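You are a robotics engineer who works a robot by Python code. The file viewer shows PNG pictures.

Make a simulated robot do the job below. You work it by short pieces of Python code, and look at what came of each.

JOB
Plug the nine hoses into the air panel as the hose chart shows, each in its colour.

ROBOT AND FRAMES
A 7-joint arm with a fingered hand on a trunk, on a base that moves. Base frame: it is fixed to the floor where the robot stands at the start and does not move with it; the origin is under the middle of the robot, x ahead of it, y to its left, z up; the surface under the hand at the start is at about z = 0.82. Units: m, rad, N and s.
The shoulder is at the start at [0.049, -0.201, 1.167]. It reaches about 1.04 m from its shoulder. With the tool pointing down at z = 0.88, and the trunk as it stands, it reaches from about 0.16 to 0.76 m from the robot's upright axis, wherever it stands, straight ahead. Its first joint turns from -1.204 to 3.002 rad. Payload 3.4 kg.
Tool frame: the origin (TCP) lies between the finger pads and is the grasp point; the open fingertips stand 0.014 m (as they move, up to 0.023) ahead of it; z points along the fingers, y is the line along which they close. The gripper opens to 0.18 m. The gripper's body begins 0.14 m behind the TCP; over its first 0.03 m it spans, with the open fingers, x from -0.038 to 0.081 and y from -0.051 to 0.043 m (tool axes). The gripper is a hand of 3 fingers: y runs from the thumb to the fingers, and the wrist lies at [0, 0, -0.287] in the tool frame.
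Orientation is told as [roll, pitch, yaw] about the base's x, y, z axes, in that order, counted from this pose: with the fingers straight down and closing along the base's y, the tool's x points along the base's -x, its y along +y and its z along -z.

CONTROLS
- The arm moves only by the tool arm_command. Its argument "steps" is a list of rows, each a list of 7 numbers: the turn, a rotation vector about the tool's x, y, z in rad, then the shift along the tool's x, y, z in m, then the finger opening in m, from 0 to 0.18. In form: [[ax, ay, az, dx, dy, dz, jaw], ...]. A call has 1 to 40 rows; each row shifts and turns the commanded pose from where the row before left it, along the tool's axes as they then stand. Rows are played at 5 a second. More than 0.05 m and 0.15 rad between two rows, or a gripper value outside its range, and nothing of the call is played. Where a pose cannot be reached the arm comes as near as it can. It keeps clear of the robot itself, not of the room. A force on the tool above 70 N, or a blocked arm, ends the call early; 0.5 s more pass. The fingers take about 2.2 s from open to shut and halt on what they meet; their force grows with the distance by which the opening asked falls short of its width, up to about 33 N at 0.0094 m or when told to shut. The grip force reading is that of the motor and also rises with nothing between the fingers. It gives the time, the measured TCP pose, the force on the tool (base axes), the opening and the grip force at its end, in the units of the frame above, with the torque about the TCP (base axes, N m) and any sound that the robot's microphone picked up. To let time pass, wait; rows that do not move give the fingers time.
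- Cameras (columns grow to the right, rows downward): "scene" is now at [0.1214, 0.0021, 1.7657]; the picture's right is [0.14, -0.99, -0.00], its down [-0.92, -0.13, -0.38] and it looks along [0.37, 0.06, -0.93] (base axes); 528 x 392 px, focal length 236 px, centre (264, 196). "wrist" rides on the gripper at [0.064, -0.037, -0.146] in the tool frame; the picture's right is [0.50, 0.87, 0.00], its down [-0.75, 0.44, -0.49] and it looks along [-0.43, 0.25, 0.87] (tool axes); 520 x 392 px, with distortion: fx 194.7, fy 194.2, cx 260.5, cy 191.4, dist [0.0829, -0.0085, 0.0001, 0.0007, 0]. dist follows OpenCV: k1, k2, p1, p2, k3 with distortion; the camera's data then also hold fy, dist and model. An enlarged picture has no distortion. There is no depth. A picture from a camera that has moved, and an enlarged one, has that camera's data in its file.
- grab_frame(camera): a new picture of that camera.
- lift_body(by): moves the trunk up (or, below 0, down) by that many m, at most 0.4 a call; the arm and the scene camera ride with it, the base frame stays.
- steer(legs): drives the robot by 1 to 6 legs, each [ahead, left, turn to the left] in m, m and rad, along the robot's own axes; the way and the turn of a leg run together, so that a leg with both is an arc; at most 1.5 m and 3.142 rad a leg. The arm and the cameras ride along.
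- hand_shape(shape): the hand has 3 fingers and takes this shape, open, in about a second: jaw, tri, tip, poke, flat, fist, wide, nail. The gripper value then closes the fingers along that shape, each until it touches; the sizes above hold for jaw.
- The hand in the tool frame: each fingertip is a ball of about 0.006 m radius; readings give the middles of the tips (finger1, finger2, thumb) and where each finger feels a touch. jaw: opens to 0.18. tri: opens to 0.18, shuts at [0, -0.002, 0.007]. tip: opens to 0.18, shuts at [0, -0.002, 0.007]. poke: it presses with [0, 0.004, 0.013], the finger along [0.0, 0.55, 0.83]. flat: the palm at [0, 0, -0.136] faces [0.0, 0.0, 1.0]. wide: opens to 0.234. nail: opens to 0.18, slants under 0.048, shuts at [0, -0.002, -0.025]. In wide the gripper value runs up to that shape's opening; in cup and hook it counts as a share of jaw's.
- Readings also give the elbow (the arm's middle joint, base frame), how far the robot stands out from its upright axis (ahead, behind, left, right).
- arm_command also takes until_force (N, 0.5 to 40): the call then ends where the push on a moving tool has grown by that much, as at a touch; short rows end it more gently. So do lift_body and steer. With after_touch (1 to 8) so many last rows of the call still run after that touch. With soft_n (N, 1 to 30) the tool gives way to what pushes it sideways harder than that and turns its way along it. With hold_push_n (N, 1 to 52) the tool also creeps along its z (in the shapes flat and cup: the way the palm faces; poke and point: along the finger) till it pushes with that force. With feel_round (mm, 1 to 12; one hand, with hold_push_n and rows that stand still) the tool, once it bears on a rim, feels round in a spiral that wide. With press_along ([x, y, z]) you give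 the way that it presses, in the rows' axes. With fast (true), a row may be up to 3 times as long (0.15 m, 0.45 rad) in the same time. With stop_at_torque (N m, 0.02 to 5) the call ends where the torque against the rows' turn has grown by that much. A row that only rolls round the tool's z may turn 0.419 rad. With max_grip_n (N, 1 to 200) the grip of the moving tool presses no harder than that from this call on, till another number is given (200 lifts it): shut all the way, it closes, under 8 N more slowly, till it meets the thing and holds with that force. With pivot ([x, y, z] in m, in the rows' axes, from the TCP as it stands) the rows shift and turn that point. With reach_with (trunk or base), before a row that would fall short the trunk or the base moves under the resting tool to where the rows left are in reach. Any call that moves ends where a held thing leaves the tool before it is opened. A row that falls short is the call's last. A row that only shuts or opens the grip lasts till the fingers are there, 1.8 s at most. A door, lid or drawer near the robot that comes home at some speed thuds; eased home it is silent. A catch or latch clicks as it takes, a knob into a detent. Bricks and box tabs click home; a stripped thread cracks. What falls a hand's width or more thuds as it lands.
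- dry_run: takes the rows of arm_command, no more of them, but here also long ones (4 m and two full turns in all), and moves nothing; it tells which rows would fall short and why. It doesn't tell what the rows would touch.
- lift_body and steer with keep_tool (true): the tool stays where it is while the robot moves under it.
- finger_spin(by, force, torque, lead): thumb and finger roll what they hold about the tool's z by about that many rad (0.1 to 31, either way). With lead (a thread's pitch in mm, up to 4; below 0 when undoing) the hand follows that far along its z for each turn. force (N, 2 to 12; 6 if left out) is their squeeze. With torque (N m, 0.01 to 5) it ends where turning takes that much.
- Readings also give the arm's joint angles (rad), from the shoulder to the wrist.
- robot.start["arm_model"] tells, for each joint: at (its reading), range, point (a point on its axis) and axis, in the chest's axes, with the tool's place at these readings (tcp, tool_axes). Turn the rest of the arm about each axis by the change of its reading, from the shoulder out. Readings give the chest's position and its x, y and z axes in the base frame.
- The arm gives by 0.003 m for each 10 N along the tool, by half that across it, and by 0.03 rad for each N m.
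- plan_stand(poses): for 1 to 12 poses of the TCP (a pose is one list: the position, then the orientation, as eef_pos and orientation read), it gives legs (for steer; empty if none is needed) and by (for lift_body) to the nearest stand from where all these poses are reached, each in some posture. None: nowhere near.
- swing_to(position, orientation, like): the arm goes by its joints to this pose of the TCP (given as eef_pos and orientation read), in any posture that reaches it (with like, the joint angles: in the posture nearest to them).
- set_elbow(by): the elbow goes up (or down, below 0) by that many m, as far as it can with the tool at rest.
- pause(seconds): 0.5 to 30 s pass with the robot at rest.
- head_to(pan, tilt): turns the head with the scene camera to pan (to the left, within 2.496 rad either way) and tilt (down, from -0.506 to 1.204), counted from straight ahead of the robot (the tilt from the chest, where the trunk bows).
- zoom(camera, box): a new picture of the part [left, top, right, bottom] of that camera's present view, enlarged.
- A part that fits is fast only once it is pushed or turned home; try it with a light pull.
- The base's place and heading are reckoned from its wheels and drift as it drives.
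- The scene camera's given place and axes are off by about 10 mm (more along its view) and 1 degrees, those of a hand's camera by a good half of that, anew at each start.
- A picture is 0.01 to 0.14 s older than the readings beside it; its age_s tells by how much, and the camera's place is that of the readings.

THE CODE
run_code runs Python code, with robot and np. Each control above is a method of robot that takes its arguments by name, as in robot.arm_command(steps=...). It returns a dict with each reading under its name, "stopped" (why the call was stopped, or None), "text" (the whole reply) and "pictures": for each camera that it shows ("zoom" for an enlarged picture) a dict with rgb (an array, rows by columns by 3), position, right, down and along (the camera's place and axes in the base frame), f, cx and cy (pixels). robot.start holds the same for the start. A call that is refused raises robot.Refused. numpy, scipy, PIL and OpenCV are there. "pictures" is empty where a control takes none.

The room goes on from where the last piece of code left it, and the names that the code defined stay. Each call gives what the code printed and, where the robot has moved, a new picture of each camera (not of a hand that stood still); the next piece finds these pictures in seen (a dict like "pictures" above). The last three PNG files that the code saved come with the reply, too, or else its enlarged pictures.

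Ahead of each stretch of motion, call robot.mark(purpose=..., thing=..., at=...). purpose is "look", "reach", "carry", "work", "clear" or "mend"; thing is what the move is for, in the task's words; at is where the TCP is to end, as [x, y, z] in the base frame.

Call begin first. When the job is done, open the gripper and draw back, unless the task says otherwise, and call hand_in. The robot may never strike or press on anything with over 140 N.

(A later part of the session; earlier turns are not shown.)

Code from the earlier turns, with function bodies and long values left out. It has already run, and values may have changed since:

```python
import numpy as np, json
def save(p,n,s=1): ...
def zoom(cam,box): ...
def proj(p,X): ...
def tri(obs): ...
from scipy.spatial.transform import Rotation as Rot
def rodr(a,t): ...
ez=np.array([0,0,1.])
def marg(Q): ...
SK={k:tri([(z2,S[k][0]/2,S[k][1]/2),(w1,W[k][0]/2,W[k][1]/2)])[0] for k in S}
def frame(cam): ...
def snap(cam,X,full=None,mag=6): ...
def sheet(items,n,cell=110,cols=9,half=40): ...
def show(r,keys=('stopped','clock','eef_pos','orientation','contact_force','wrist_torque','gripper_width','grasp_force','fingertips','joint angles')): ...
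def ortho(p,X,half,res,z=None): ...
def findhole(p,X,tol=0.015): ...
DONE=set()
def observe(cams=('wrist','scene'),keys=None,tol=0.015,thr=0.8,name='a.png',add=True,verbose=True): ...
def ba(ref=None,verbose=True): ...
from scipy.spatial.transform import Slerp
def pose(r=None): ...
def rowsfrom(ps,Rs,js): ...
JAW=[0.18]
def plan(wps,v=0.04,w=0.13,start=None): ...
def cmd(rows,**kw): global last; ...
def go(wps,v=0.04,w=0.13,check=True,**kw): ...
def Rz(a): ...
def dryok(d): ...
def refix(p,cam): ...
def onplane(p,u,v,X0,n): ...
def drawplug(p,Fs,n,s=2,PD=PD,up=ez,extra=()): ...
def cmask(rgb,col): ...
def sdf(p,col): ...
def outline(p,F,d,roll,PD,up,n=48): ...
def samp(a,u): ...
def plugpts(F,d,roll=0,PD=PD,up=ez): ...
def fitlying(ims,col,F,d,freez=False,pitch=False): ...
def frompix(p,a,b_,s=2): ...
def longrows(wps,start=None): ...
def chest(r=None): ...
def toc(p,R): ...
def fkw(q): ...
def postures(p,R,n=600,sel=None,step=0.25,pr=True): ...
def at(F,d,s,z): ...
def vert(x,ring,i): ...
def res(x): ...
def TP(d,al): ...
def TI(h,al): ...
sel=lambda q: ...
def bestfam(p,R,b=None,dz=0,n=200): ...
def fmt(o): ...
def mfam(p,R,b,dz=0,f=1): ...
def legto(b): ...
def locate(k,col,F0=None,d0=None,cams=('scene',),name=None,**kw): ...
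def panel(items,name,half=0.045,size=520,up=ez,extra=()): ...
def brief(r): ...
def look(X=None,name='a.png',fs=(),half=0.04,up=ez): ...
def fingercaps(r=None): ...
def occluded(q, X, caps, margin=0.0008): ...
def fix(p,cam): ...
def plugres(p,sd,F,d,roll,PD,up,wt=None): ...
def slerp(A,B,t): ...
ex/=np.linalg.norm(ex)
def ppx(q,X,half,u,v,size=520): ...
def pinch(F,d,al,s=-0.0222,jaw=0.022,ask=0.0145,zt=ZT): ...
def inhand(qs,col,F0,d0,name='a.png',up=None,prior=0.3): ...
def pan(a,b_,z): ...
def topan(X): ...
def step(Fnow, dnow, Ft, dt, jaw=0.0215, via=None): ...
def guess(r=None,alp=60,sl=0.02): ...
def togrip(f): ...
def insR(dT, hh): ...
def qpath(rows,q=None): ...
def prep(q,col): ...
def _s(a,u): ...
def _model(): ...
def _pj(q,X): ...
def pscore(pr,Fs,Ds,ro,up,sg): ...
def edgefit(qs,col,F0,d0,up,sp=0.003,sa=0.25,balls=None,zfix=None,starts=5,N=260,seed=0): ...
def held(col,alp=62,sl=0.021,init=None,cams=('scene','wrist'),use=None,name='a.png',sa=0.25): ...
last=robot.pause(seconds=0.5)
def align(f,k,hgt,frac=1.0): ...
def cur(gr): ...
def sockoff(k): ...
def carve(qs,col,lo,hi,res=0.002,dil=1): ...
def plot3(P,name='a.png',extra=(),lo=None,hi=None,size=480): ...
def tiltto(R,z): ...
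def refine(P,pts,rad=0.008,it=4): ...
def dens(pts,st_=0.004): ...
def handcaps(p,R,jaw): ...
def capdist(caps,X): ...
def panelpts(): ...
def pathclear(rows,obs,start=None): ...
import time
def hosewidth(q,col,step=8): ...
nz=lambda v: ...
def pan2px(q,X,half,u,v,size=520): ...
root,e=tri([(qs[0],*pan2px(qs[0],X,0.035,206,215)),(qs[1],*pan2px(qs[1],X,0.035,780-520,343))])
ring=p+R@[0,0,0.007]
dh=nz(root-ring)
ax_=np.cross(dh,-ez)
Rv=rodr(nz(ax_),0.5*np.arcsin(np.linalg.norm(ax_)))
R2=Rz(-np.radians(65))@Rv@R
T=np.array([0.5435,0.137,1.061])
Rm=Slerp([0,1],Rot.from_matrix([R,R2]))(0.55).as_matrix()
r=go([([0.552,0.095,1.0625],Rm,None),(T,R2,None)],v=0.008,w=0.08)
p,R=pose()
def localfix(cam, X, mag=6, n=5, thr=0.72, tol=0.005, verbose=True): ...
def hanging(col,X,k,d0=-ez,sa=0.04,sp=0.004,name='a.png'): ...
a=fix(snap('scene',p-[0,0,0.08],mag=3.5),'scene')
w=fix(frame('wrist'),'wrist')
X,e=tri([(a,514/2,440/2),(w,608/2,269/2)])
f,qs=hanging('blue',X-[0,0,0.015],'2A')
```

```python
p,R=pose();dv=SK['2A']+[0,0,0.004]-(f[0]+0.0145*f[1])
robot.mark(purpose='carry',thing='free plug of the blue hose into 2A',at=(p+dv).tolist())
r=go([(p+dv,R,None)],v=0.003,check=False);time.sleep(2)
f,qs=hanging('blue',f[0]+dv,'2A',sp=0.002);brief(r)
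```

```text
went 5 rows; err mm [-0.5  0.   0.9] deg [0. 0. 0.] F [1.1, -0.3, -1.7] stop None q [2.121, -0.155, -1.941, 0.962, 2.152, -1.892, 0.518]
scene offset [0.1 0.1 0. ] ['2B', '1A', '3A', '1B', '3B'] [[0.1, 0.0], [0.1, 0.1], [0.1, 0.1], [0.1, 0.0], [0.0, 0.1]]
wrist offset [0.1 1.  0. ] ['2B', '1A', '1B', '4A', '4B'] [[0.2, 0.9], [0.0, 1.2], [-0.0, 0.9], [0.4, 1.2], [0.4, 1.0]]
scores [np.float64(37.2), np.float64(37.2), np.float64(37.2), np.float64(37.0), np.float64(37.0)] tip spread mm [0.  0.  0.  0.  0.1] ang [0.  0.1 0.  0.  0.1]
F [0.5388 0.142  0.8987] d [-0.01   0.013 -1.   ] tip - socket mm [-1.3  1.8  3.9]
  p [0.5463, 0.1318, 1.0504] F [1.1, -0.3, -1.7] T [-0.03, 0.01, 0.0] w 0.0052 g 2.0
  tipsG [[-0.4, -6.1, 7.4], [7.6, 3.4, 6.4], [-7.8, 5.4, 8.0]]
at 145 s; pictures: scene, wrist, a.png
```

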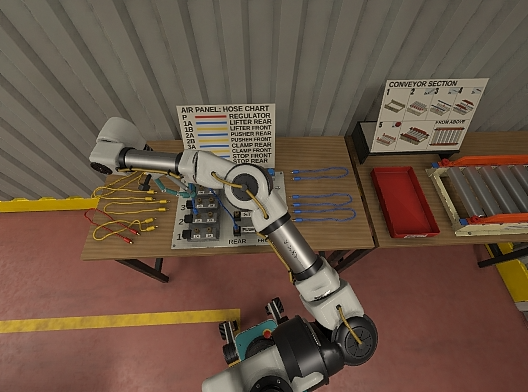

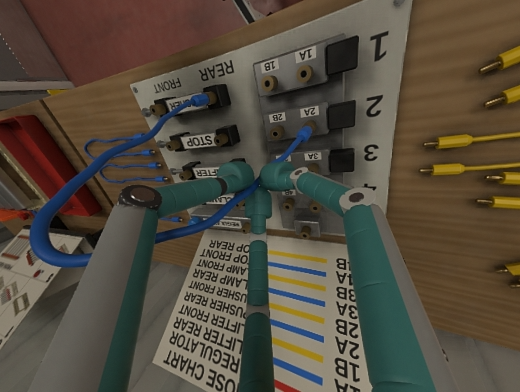

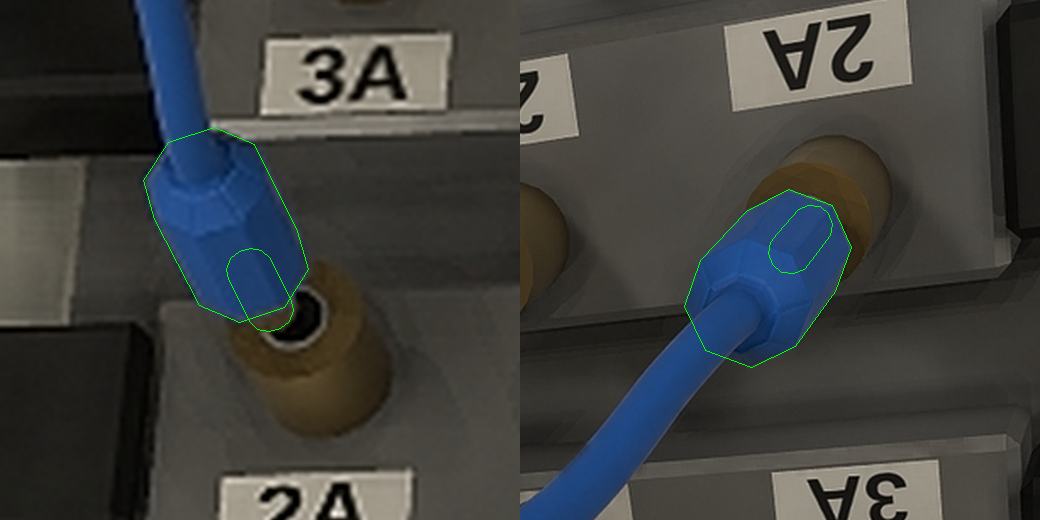

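```python
p,R=pose();dv=SK['2A']+[0,0,0.0025]-(f[0]+0.0145*f[1])
print(dv)
ps=[p,p+dv*[0.5,0.5,0.3],p+dv,p+dv,p+dv+[0,0,-0.002],p+dv+[0,0,-0.005],p+dv+[0,0,-0.008],p+dv+[0,0,-0.0105]]
r=cmd(rowsfrom(ps,[R]*len(ps),[JAW[0]]*len(ps)));time.sleep(1)
f,qs=hanging('blue',SK['2A']+[0,0,0.009],'2A',sp=0.002,sa=0.15);brief(r)
```

```text
[ 0.00132148 -0.00184868 -0.00144887]
scene offset [0.1 0.1 0. ] ['2B', '1A', '3A', '1B', '3B'] [[0.1, 0.1], [0.1, 0.1], [0.0, 0.1], [0.1, 0.0], [0.0, 0.1]]
wrist offset [0.3 0.2 0. ] ['2B', '1A', '1B', '4A', '4B'] [[0.3, 0.0], [0.4, 0.3], [0.3, 0.2], [0.3, 0.2], [0.3, 0.2]]
scores [np.float64(10.4), np.float64(9.9), np.float64(8.4), np.float64(8.3), np.float64(-3.4)] tip spread mm [0.  0.6 0.6 1.1 1.3] ang [0.  0.5 0.7 1.1 1.2]
F [0.5369 0.1446 0.8903] d [ 0.225 -0.175 -0.959] tip - socket mm [ 0.2  1.7 -3.8]
  p [0.5482, 0.1305, 1.0387] F [0.0, -0.8, -1.4] T [-0.01, 0.0, -0.06] w 0.0042 g 1.0
  tipsG [[-0.4, -6.1, 7.4], [7.6, 3.4, 6.4], [-7.8, 5.4, 8.0]]
at 149 s; pictures: scene, wrist, a.png
```

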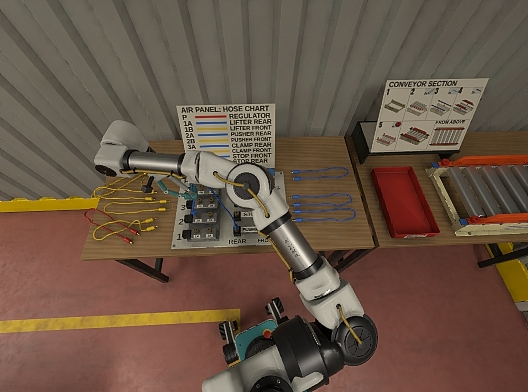

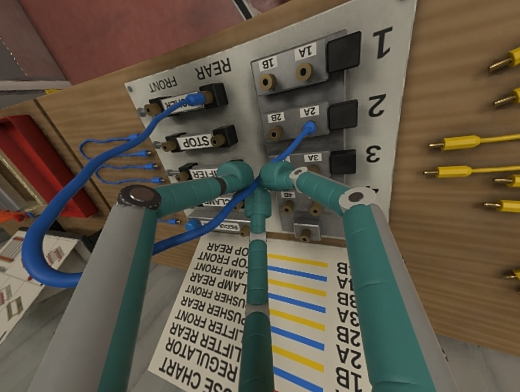

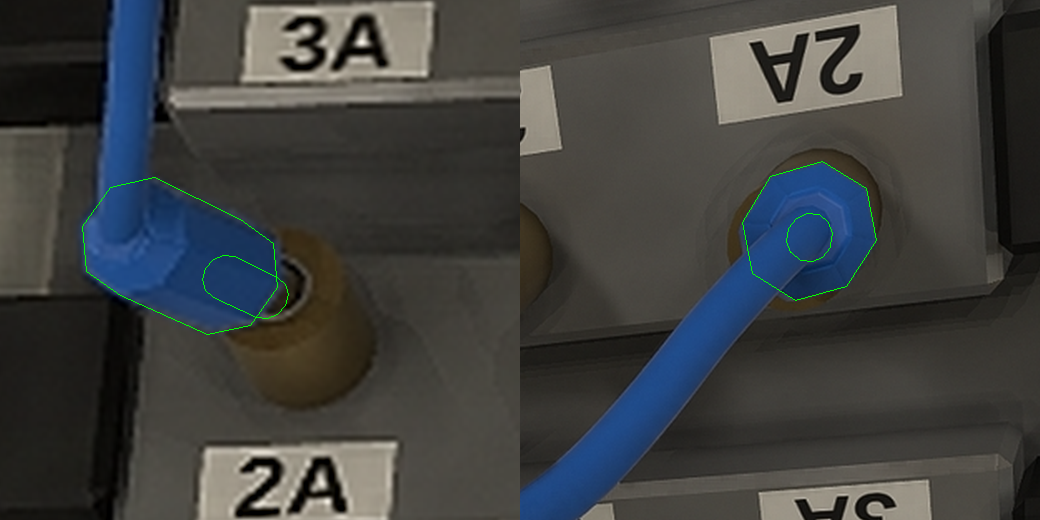

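```python
f=edgefit(qs,'blue',f[0],f[1],ex,sa=0.08,sp=0.002,starts=8);tip=f[0]+0.0145*f[1]
print('F',f[0].round(4),'d',f[1].round(3),'tip - socket mm',((tip-SK['2A'])*1000).round(1))
panel([(q,[f],f[0]) for q in qs],'a.png',half=0.022,up=ex,size=640)
panel([(q,[],f[0]) for q in qs],'b.png',half=0.022,up=ex,size=640)
```

```text
scores [np.float64(20.3), np.float64(20.3), np.float64(20.2), np.float64(20.2), np.float64(20.2), np.float64(20.1), np.float64(20.0), np.float64(12.9)] tip spread mm [0.  0.1 0.  0.  0.  0.  0.1 0.5] ang [0.  0.1 0.  0.  0.  0.1 0.1 0.8]
F [0.5374 0.1445 0.8905] d [ 0.244 -0.176 -0.954] tip - socket mm [ 0.9  1.7 -3.6]
at 149 s; pictures: a.png, b.png
```

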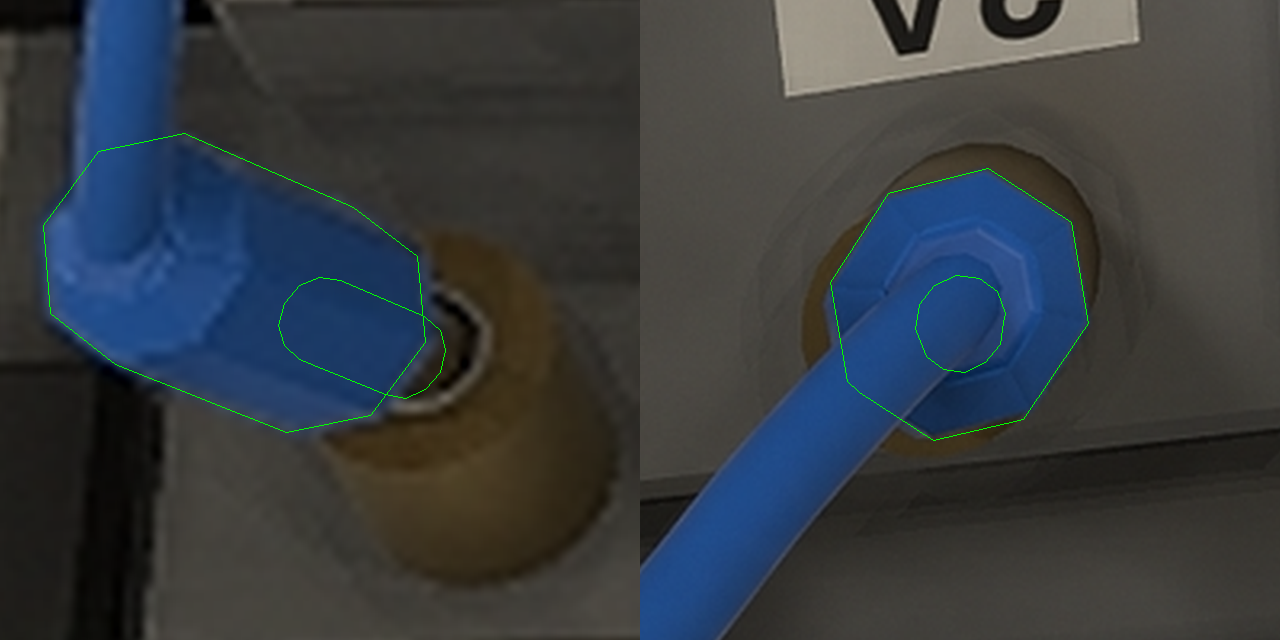

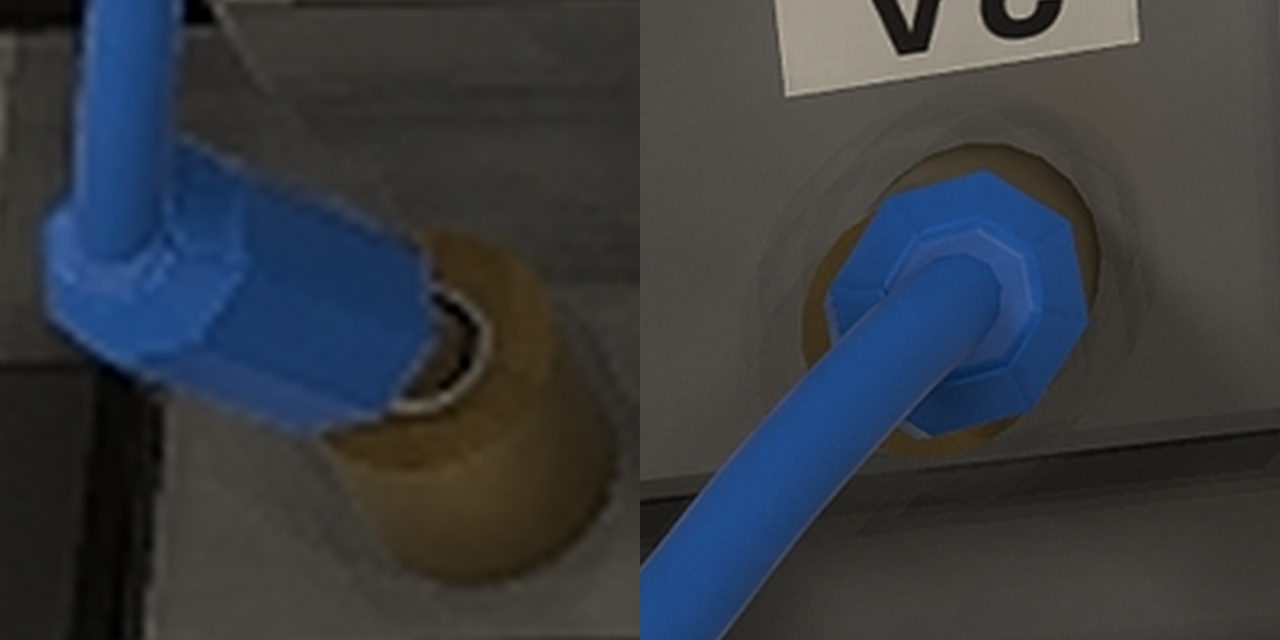

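```python
p,R=pose();dv=np.array([0.0135,-0.010,0.0])
r=go([(p+dv,R,None)],v=0.003,check=False);time.sleep(1)
f,qs=hanging('blue',SK['2A']+[0,0,0.009],'2A',sp=0.002,sa=0.15);brief(r)
```

```text
went 6 rows; err mm [-2.   1.1  0.3] deg [0. 0. 0.] F [-1.3, -0.9, 0.2] stop None q [2.1, -0.124, -1.946, 0.981, 2.124, -1.876, 0.506]
scene offset [0.1 0.1 0. ] ['2B', '1A', '3A', '1B', '3B'] [[0.1, 0.1], [0.1, 0.1], [0.1, 0.1], [0.1, 0.1], [0.1, 0.1]]
wrist offset [ 1.2 -0.3  0. ] ['2B', '1A', '3A', '1B', '4B'] [[1.3, -0.3], [1.0, -0.2], [1.3, -0.1], [1.0, -0.5], [1.6, -0.0]]
scores [np.float64(35.6), np.float64(35.6), np.float64(35.5), np.float64(35.5), np.float64(33.1)] tip spread mm [0.  0.  0.1 0.1 0.1] ang [0.  0.  0.  0.  0.2]
F [0.5396 0.1413 0.8918] d [ 0.036 -0.071 -0.997] tip - socket mm [ 0.2 -0.  -2.9]
  p [0.5597, 0.1216, 1.039] F [-1.3, -0.9, 0.2] T [0.0, -0.01, -0.03] w 0.0045 g 0.9
  tipsG [[-0.2, -8.5, 6.4], [6.6, 4.5, 6.4], [-7.8, 5.4, 8.0]]
at 152 s; pictures: scene, wrist, a.png
```

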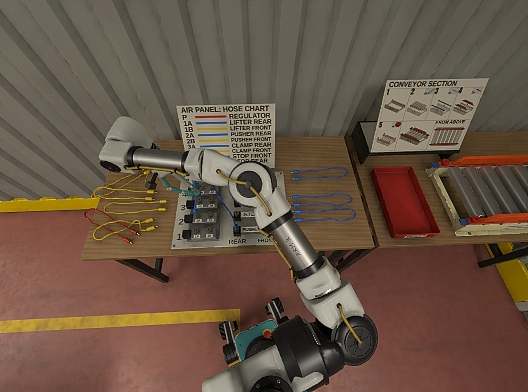

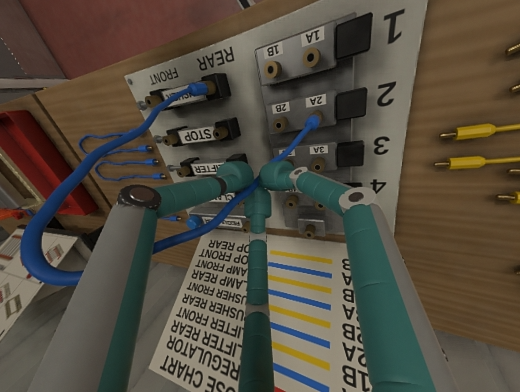

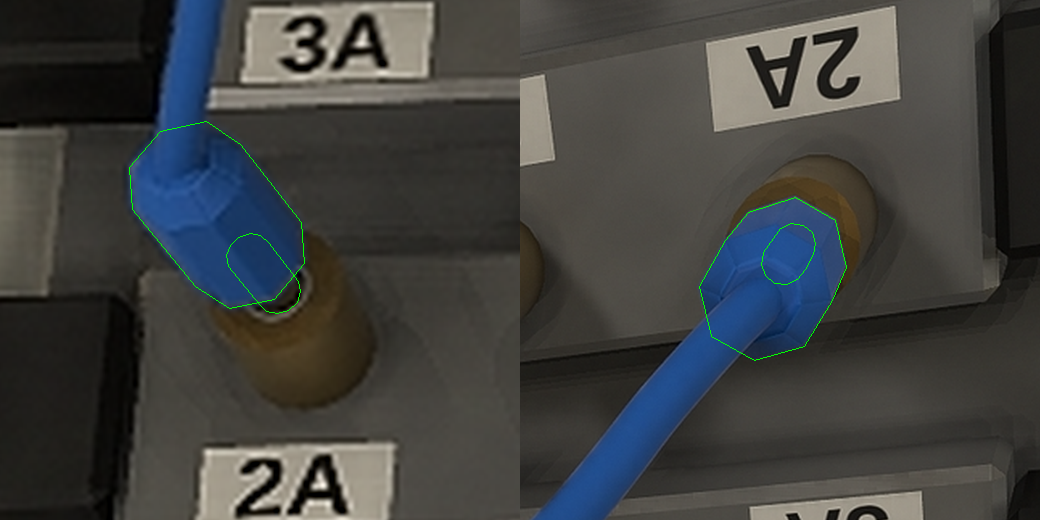

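```python
p,R=pose();dv=np.array([0.003,-0.004,-0.006])
r=go([(p+dv,R,None)],v=0.002,check=False);time.sleep(1)
f,qs=hanging('blue',SK['2A']+[0,0,0.008],'2A',sp=0.002,sa=0.15);brief(r)
```

```text
went 4 rows; err mm [0.9 0.2 1. ] deg [0. 0. 0.] F [0.3, 0.6, -0.5] stop None q [2.094, -0.112, -1.95, 0.997, 2.117, -1.868, 0.508]
scene offset [-0.   0.1  0. ] ['2B', '1A', '1B', '3B', 'SR'] [[-0.0, 0.1], [-0.0, 0.1], [-0.1, 0.1], [-0.1, 0.1], [0.0, 0.1]]
wrist offset [1.2 1.5 0. ] ['2B', '1A', '3A', '1B', '4B'] [[1.1, 1.5], [1.2, 1.6], [1.2, 1.4], [1.1, 1.6], [1.3, 1.3]]
scores [np.float64(26.8), np.float64(26.7), np.float64(12.9), np.float64(4.6), np.float64(-2.4)] tip spread mm [0.  0.2 4.3 3.5 6.9] ang [ 0.   0.1  4.6  3.8 12. ]
F [0.5395 0.1433 0.8919] d [ 0.052 -0.2   -0.978] tip - socket mm [ 0.3  0.1 -2.6]
  p [0.5636, 0.1178, 1.034] F [0.3, 0.6, -0.5] T [0.0, -0.01, 0.02] w 0.0045 g 0.3
  tipsG [[-0.2, -8.5, 6.4], [6.6, 4.5, 6.4], [-7.8, 5.4, 8.0]]
at 153 s; pictures: scene, wrist, a.png
```

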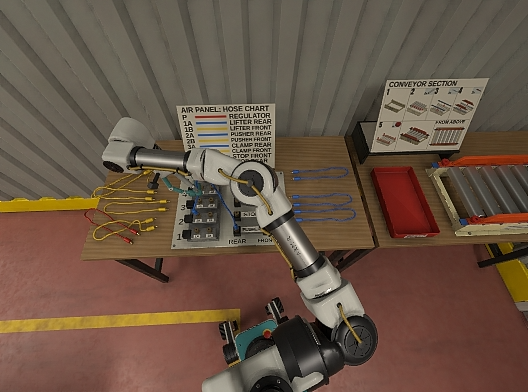

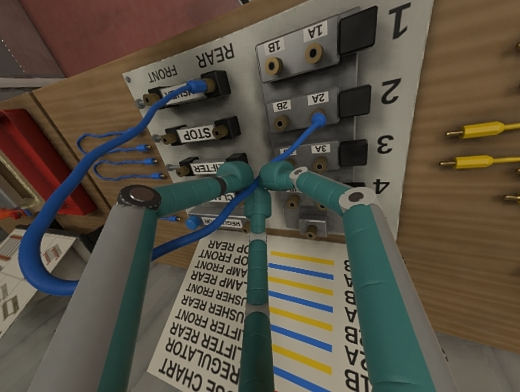

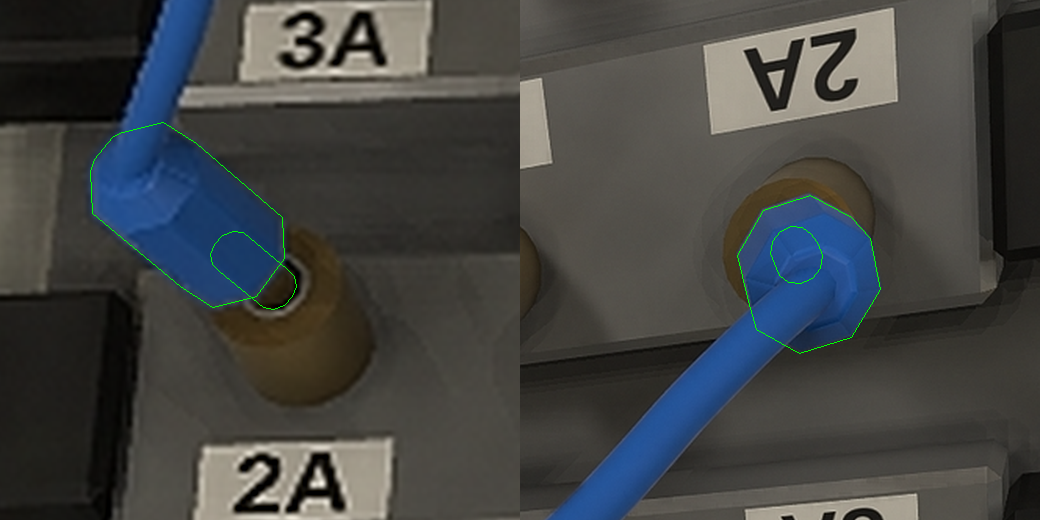

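```python
p,R=pose();PRr=SK['PR']+[0,0,0.031]
for d_,al_ in (((0.35,0.94),55),((0.2,0.98),55),((0.5,0.87),55),((0.1,1),50)):
    Rs_=TP(d_,np.radians(al_));Rm=Slerp([0,1],Rot.from_matrix([R,Rs_]))(0.35).as_matrix()
    wps=[(p+[-0.008,0.008,0.03],R,None),([0.55,0.2,1.07],Rm,None),([0.55,0.33,1.04],Rs_,None),([0.56,0.47,1.02],Rs_,None)]
    rows=plan(wps,0.03,0.1);Q=qpath(rows)
    print(d_,al_,len(rows),robot.dry_run(steps=rows)['text'].split('\n')[0][:200]);print(Q[[len(Q)//4,len(Q)//2,3*len(Q)//4,-1]].round(2))
print(np.linalg.norm(np.array([0.56,0.47,1.02])-PRr),np.linalg.norm(np.array([0.55,0.33,1.04])-PRr))
print([ (j['range']) for j in robot.start['arm_model']['joints']] if 'joints' in robot.start['arm_model'] else robot.start['arm_model'])
```

```text
(0.35, 0.94) 55 22 every row is in reach
[[ 2.19  0.04 -1.86  1.2   2.17 -1.51  0.8   0.  ]
 [ 2.24  0.25 -1.97  1.66  1.93 -0.81  1.31  0.  ]
 [ 2.07  0.28 -2.1   1.83  0.75 -0.49  2.47  0.  ]
 [ 2.01 -0.11 -2.15  1.32  1.03 -0.36  2.33  0.  ]]
(0.2, 0.98) 55 21 every row is in reach
[[ 2.17  0.05 -1.84  1.19  2.18 -1.5   0.75  0.  ]
 [ 2.18  0.26 -1.89  1.57  2.03 -0.91  1.08  0.  ]
 [ 2.09  0.31 -2.12  1.79  0.95 -0.31  2.18  0.  ]
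 [ 2.09 -0.15 -2.29  1.29  1.45 -0.11  1.96  0.  ]]
(0.5, 0.87) 55 22 every row is in reach
[[ 2.2   0.04 -1.88  1.23  2.16 -1.49  0.86  0.  ]
 [ 2.3   0.21 -2.03  1.7   1.87 -0.78  1.5   0.  ]
 [ 2.15  0.21 -2.15  1.85  0.73 -0.62  2.69  0.  ]
 [ 2.03 -0.16 -2.17  1.33  0.94 -0.51  2.57  0.  ]]
(0.1, 1) 50 20 every row is in reach
[[ 2.16  0.03 -1.83  1.15  2.18 -1.52  0.72  0.  ]
 [ 2.15  0.24 -1.86  1.51  2.06 -0.94  1.    0.  ]
 [ 2.15  0.19 -2.12  1.65  1.64 -0.29  1.55  0.  ]
 [ 1.92 -0.1  -1.9   1.12  1.84 -0.5   1.2   0.  ]]
0.5109328959128637 0.38199944588387325
{'at': [-0.11205, 2.56703, 0.50492, 1.88653, -0.61558, 1.38719, 2.17189], 'range': [[-1.15192, 2.96706], [-0.40143, 2.56563], [-2.56563, 2.56563], [0.03491, 2.51327], [-2.86234, 2.86234], [-2.00713, 2.00713], [-3.00197, 3.00197]], 'point': [[0.017, -0.1215, 0.0009], [0.017, -0.1964, 0.0012], [0.0276, -0.2587, 0.0977], [0.0812, -0.3912, 0.3283], [0.1868, -0.3407, 0.3437], [0.3491, -0.1521, 0.3144], [0.3546, -0.1524, 0.2597]], 'axis': [[-0.0004, -1.0, 0.0039], [-0.994, 0.0008, 0.1095], [0.0917, -0.5402, 0.8365], [-0.4284, 0.7369, 0.5229], [0.826, 0.554, -0.104], [-0.5613, 0.8253, -0.0616], [0.1, -0.0063, -0.995]], 'slides': [False, False, False, False, False, False, False], 'tcp': [0.3778, -0.1539, 0.0287], 'tool_axes': [[-0.995, 0.0011, -0.1], [0.0017, 1.0, -0.0061], [0.1, -0.0063, -0.995]]}
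at 153 s; pictures: scene, wrist
```

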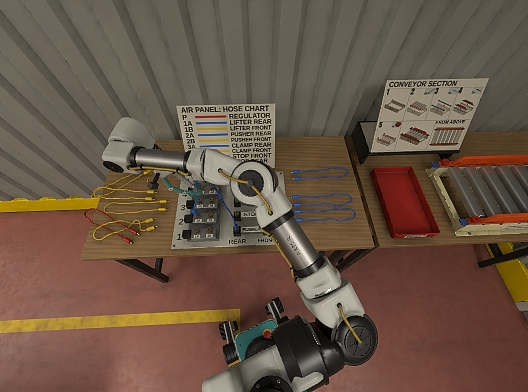

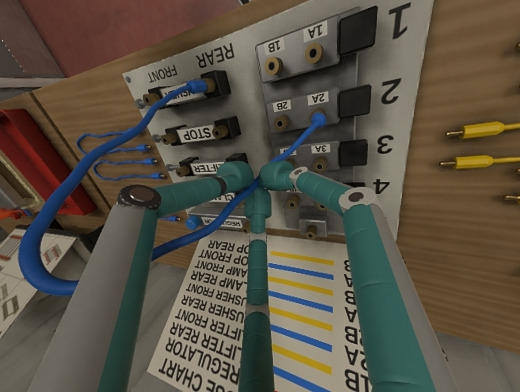

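```python
p,R=pose();Rs_=TP((0.42,0.91),np.radians(54));Rm=Slerp([0,1],Rot.from_matrix([R,Rs_]))(0.4).as_matrix()
wps=[(p+[-0.008,0.008,0.03],R,None),([0.56,0.19,1.07],Rm,None),([0.58,0.305,1.04],Rs_,None)]
print(robot.dry_run(steps=plan(wps+[([0.625,0.475,1.02],Rs_,None)],0.03,0.1))['text'].split('\n')[0])
robot.mark(purpose='mend',thing='blue hose: run the fingers along it to its free plug',at=[0.62,0.46,1.02])
r=go(wps,v=0.022,w=0.09);brief(r)
save(frame('wrist'),'b.png',2);p,R=pose();save(snap('scene',p-[0,0.12,0.08],mag=2.5),'a.png',2)
```

```text
every row is in reach
went 19 rows; err mm [-0.3 -1.9  2. ] deg [ 0.1 -0.  -0. ] F [0.0, 0.3, -0.6] stop None q [2.077, 0.326, -2.072, 1.847, 0.808, -0.567, 2.435]
  p [0.5797, 0.3031, 1.042] F [0.0, 0.3, -0.6] T [-0.05, 0.0, 0.01] w 0.0045 g 0.0
  tipsG [[0.3, -7.9, 7.3], [7.1, 3.9, 8.1], [-7.8, 5.4, 8.0]]
at 157 s; pictures: scene, wrist, b.png, a.png
```

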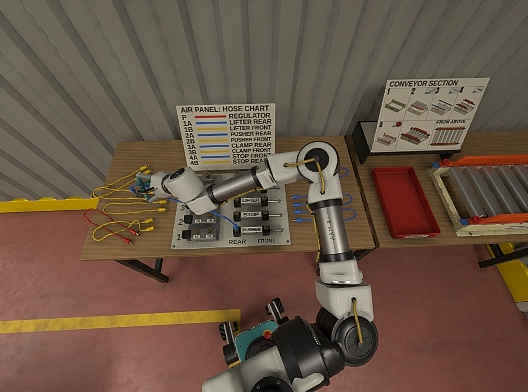

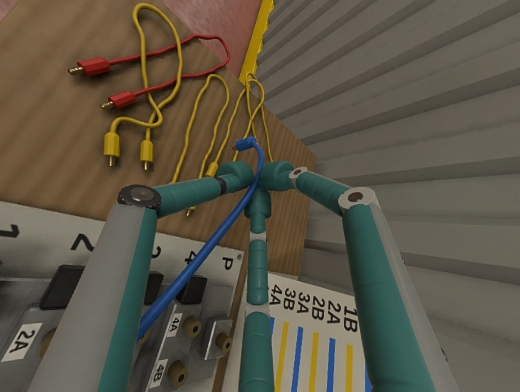

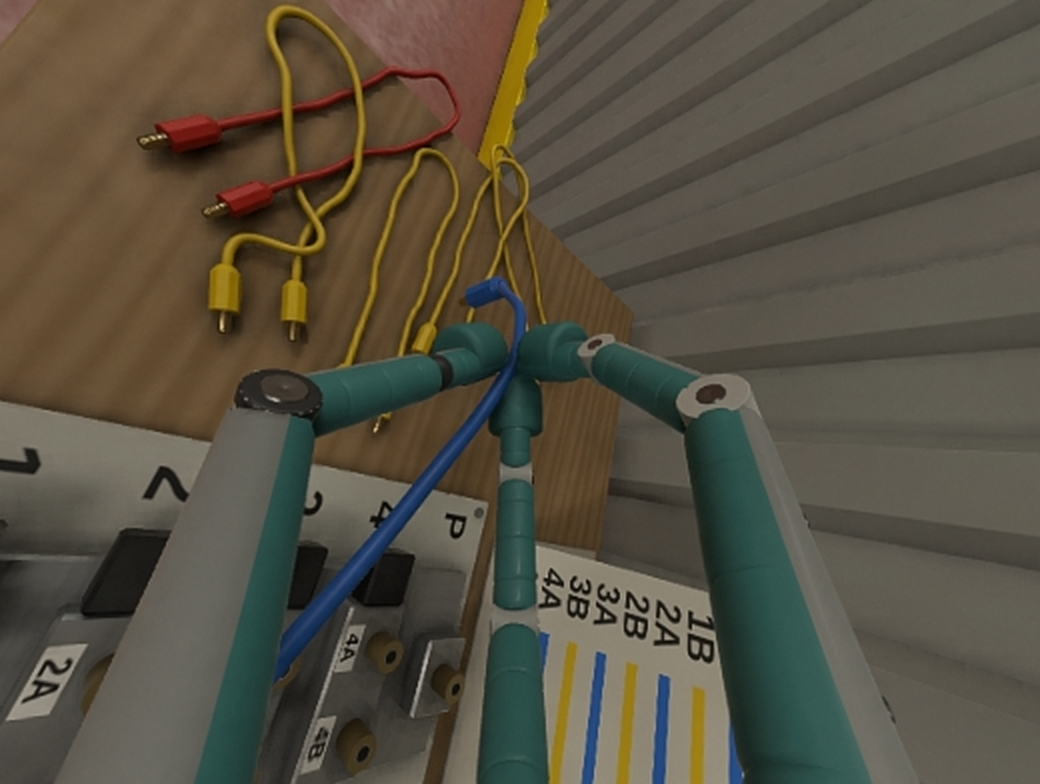

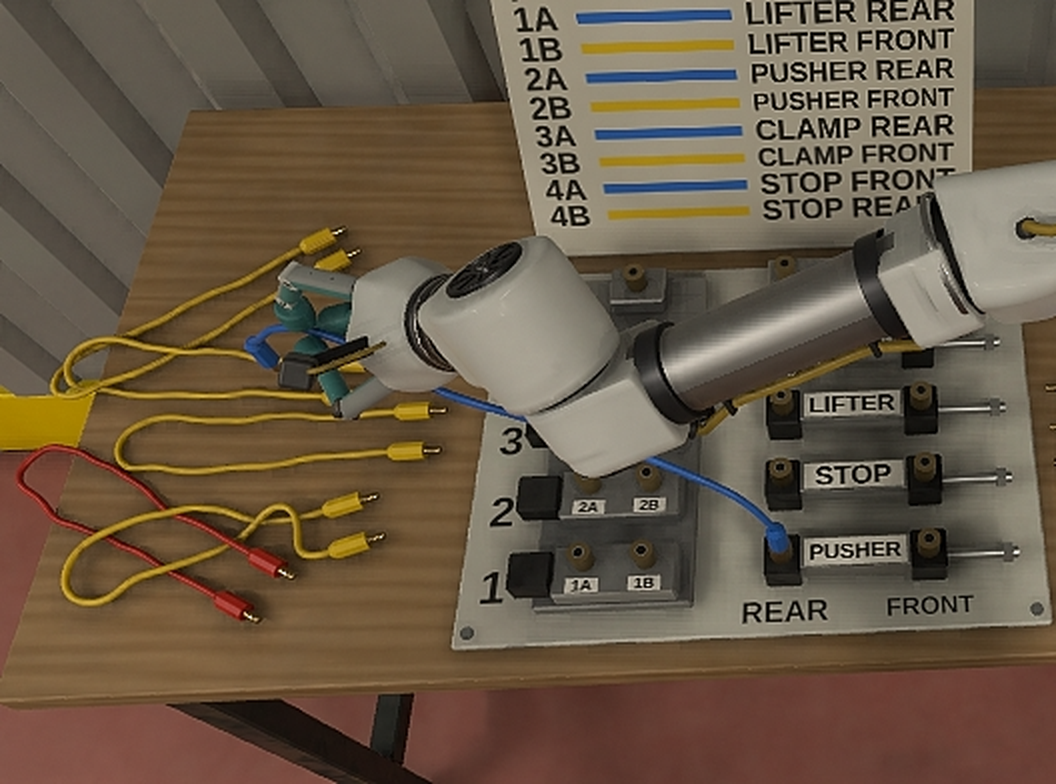

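```python
p,R=pose();u=nz([0.26,0.96,-0.12])
r=go([(p+0.075*u,R,None)],v=0.005,check=False,until_force=3.0);brief(r)
p,R=pose();print(np.linalg.norm(p+0.007*R[:,2]-PRr))
save(zoom('wrist',[190,100,330,215]),'b.png',2);save(snap('scene',p-[0,0.0,0.02],mag=5),'a.png',2)
```

```text
went 15 rows; err mm [ -9.9 -41.3   1.8] deg [-0.1 -0.1 -0. ] F [-0.3, -2.5, -0.8] stop stopped in row 9: the force on the tool changed by as much as was asked; the commanded pose now lies on the row's line, as far along as the tool got q [2.026, 0.243, -2.072, 1.724, 0.827, -0.538, 2.41]
  p [0.5893, 0.3337, 1.0348] F [-0.3, -2.5, -0.8] T [-0.03, -0.01, 0.0] w 0.0056 g 1.4
  tipsG [[1.3, -6.7, 7.6], [7.1, 4.5, 7.0], [-8.2, 4.5, 6.5]]
  > stopped in row 9: the force on the tool changed by as much as was asked; the commanded pose now lies on the row's line, as far along as the tool got
0.39684202968417254
at 160 s; pictures: scene, wrist, b.png, a.png
```

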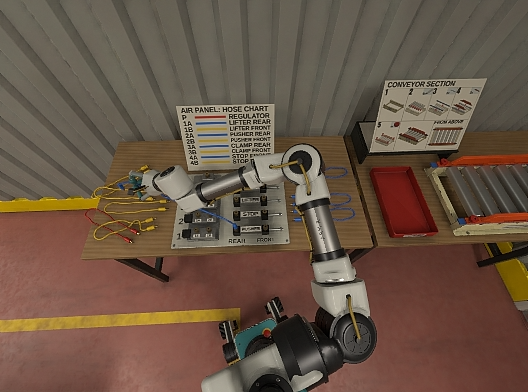

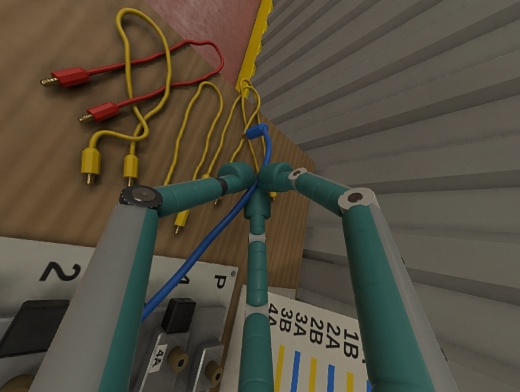

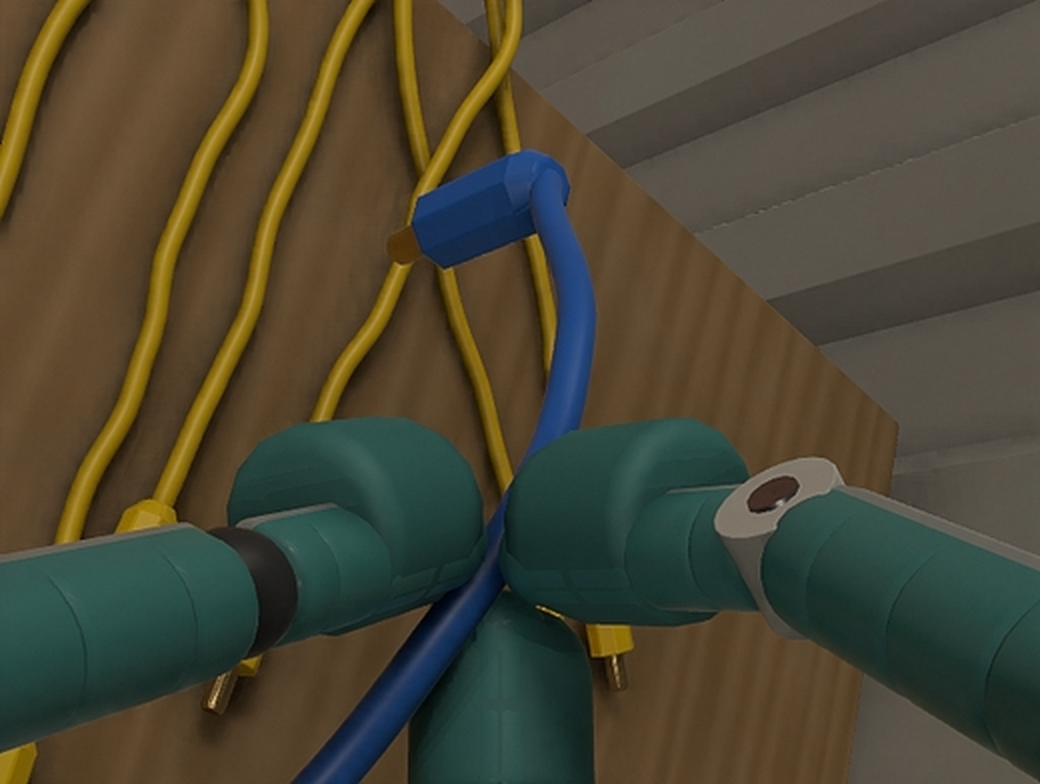

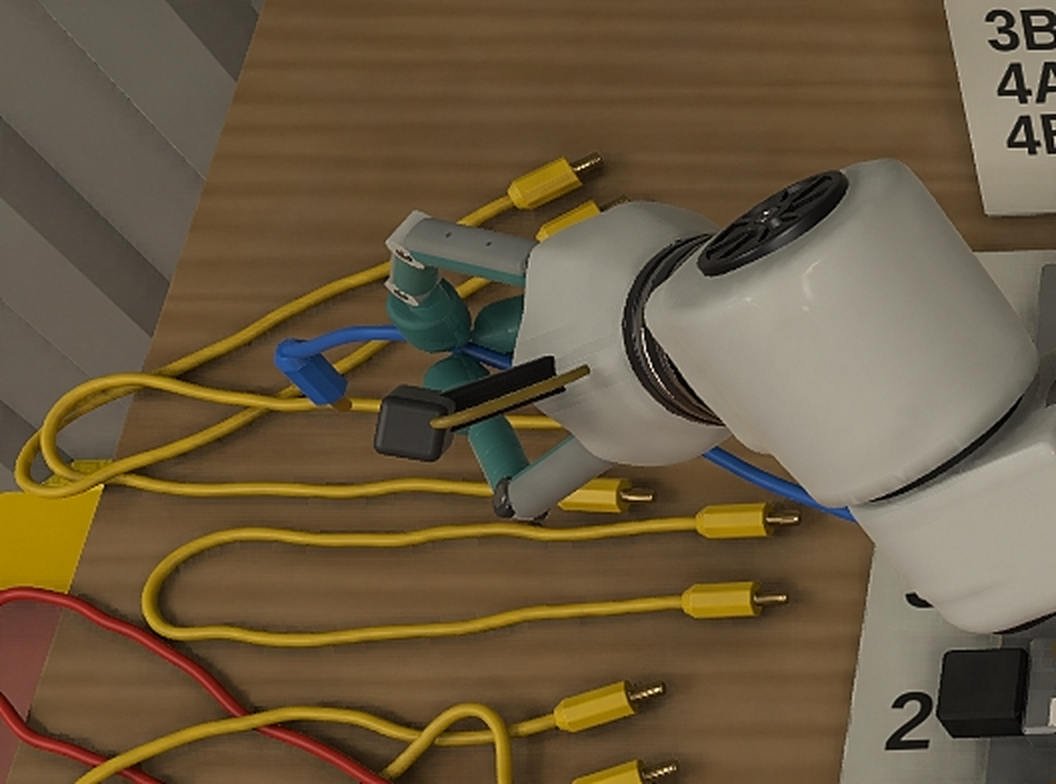

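```python
p,R=pose()
ps=[p,p,p+0.002*u]+[p+(0.002+0.005*i)*u for i in range(1,9)]
r=cmd(rowsfrom(ps,[R]*len(ps),[0]+[0.0076]*(len(ps)-1)),until_force=3.5);brief(r)
p,R=pose();print(np.linalg.norm(p+0.007*R[:,2]-PRr))
save(zoom('wrist',[190,100,330,215]),'b.png',2);save(snap('scene',p-[0,0.0,0.02],mag=5),'a.png',2)
```

```text
p [0.6, 0.3777, 1.0301] F [1.2, 0.1, -0.9] T [-0.04, 0.03, 0.02] w 0.008 g 0.0
  tipsG [[0.1, -10.6, 6.6], [9.3, 3.9, 8.5], [-9.7, 5.2, 6.2]]
  > heard: thud
0.43891327554129494
at 165 s; pictures: scene, wrist, b.png, a.png
```

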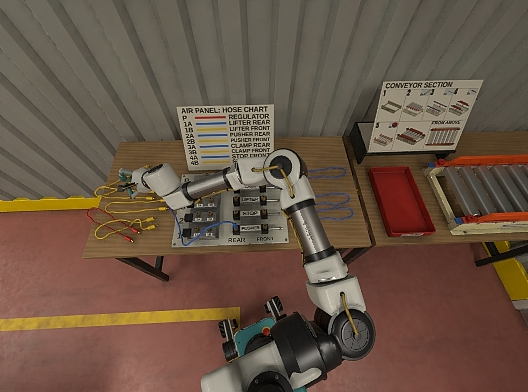

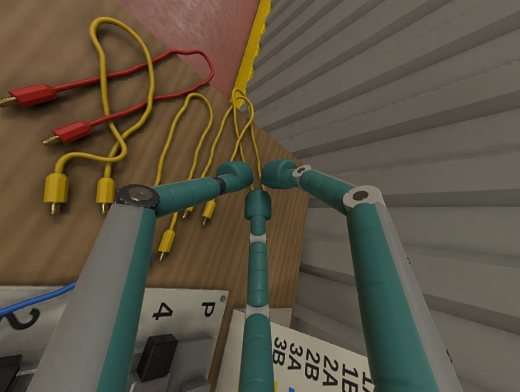

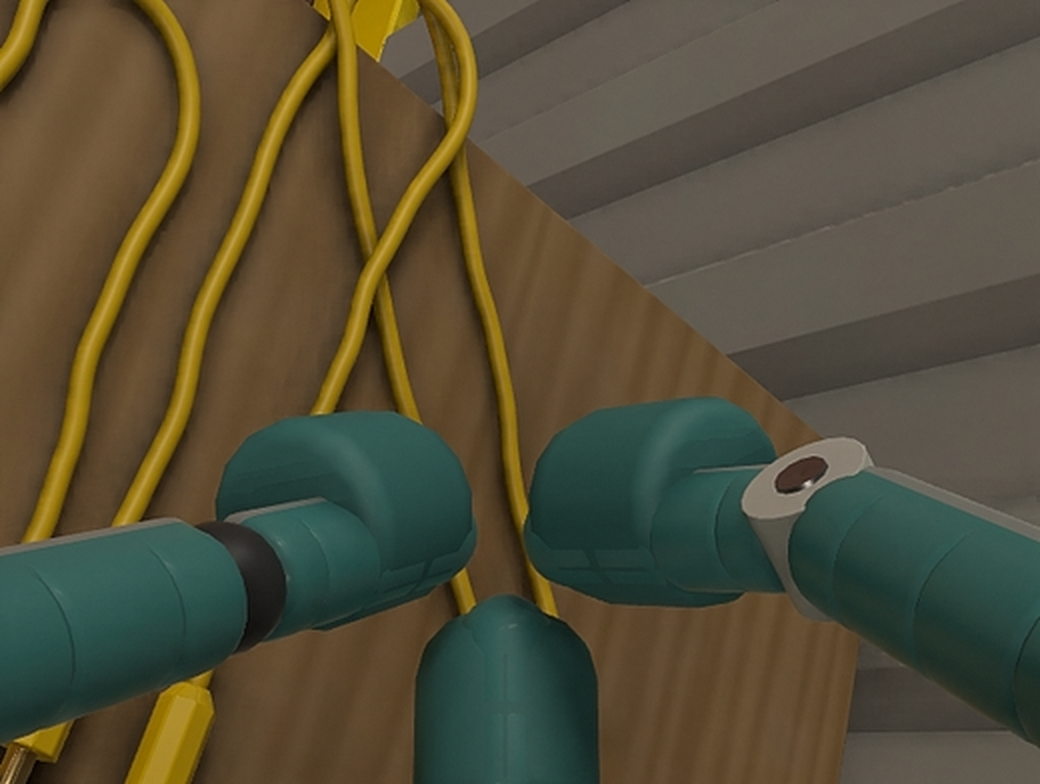

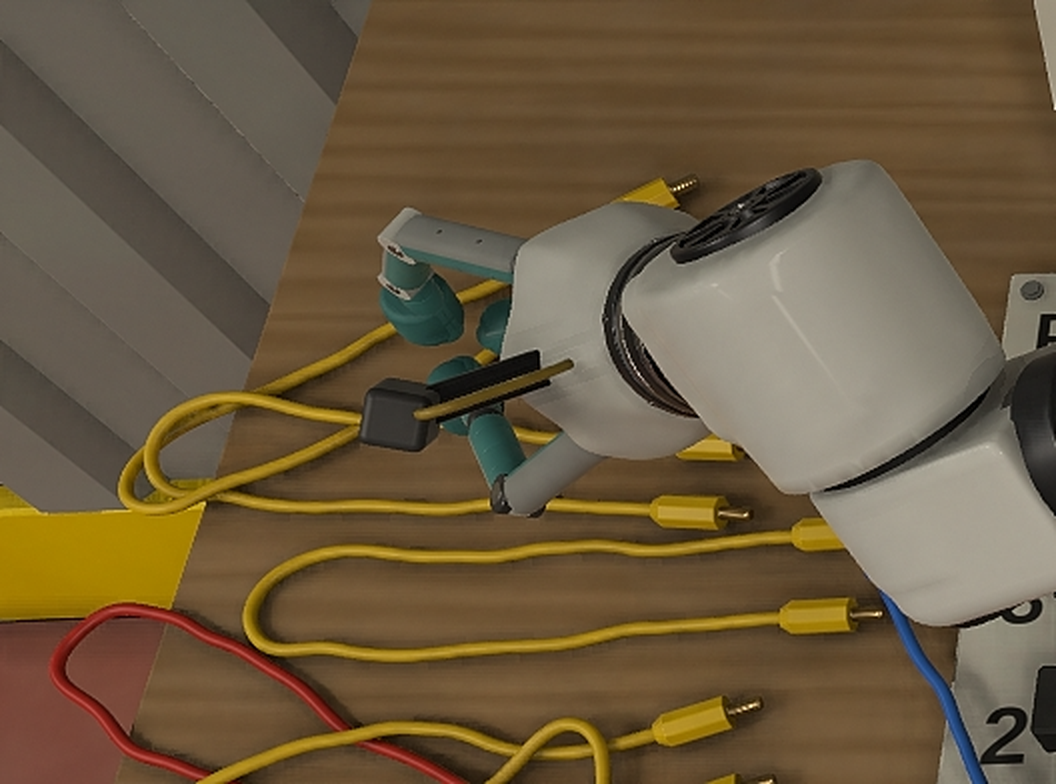

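```python
w=frame('wrist');save(w,'b.png',2.4);save(snap('scene',np.array([0.56,0.22,0.85]),mag=3.2),'a.png',2.4)
print(last['chest position'],last['trunk travel left (down, up)'],last['robot x, y, heading'],last['joint angles'])
save(zoom('wrist',[0,230,200,392]),'c.png',2)
```

```text
[0.0259, -0.1375, 1.1824] [-0.281, 0.262] [0.0009, -0.1458, 0.406] [1.976, 0.133, -2.082, 1.559, 0.887, -0.489, 2.361]
at 165 s; pictures: b.png, a.png, c.png
```

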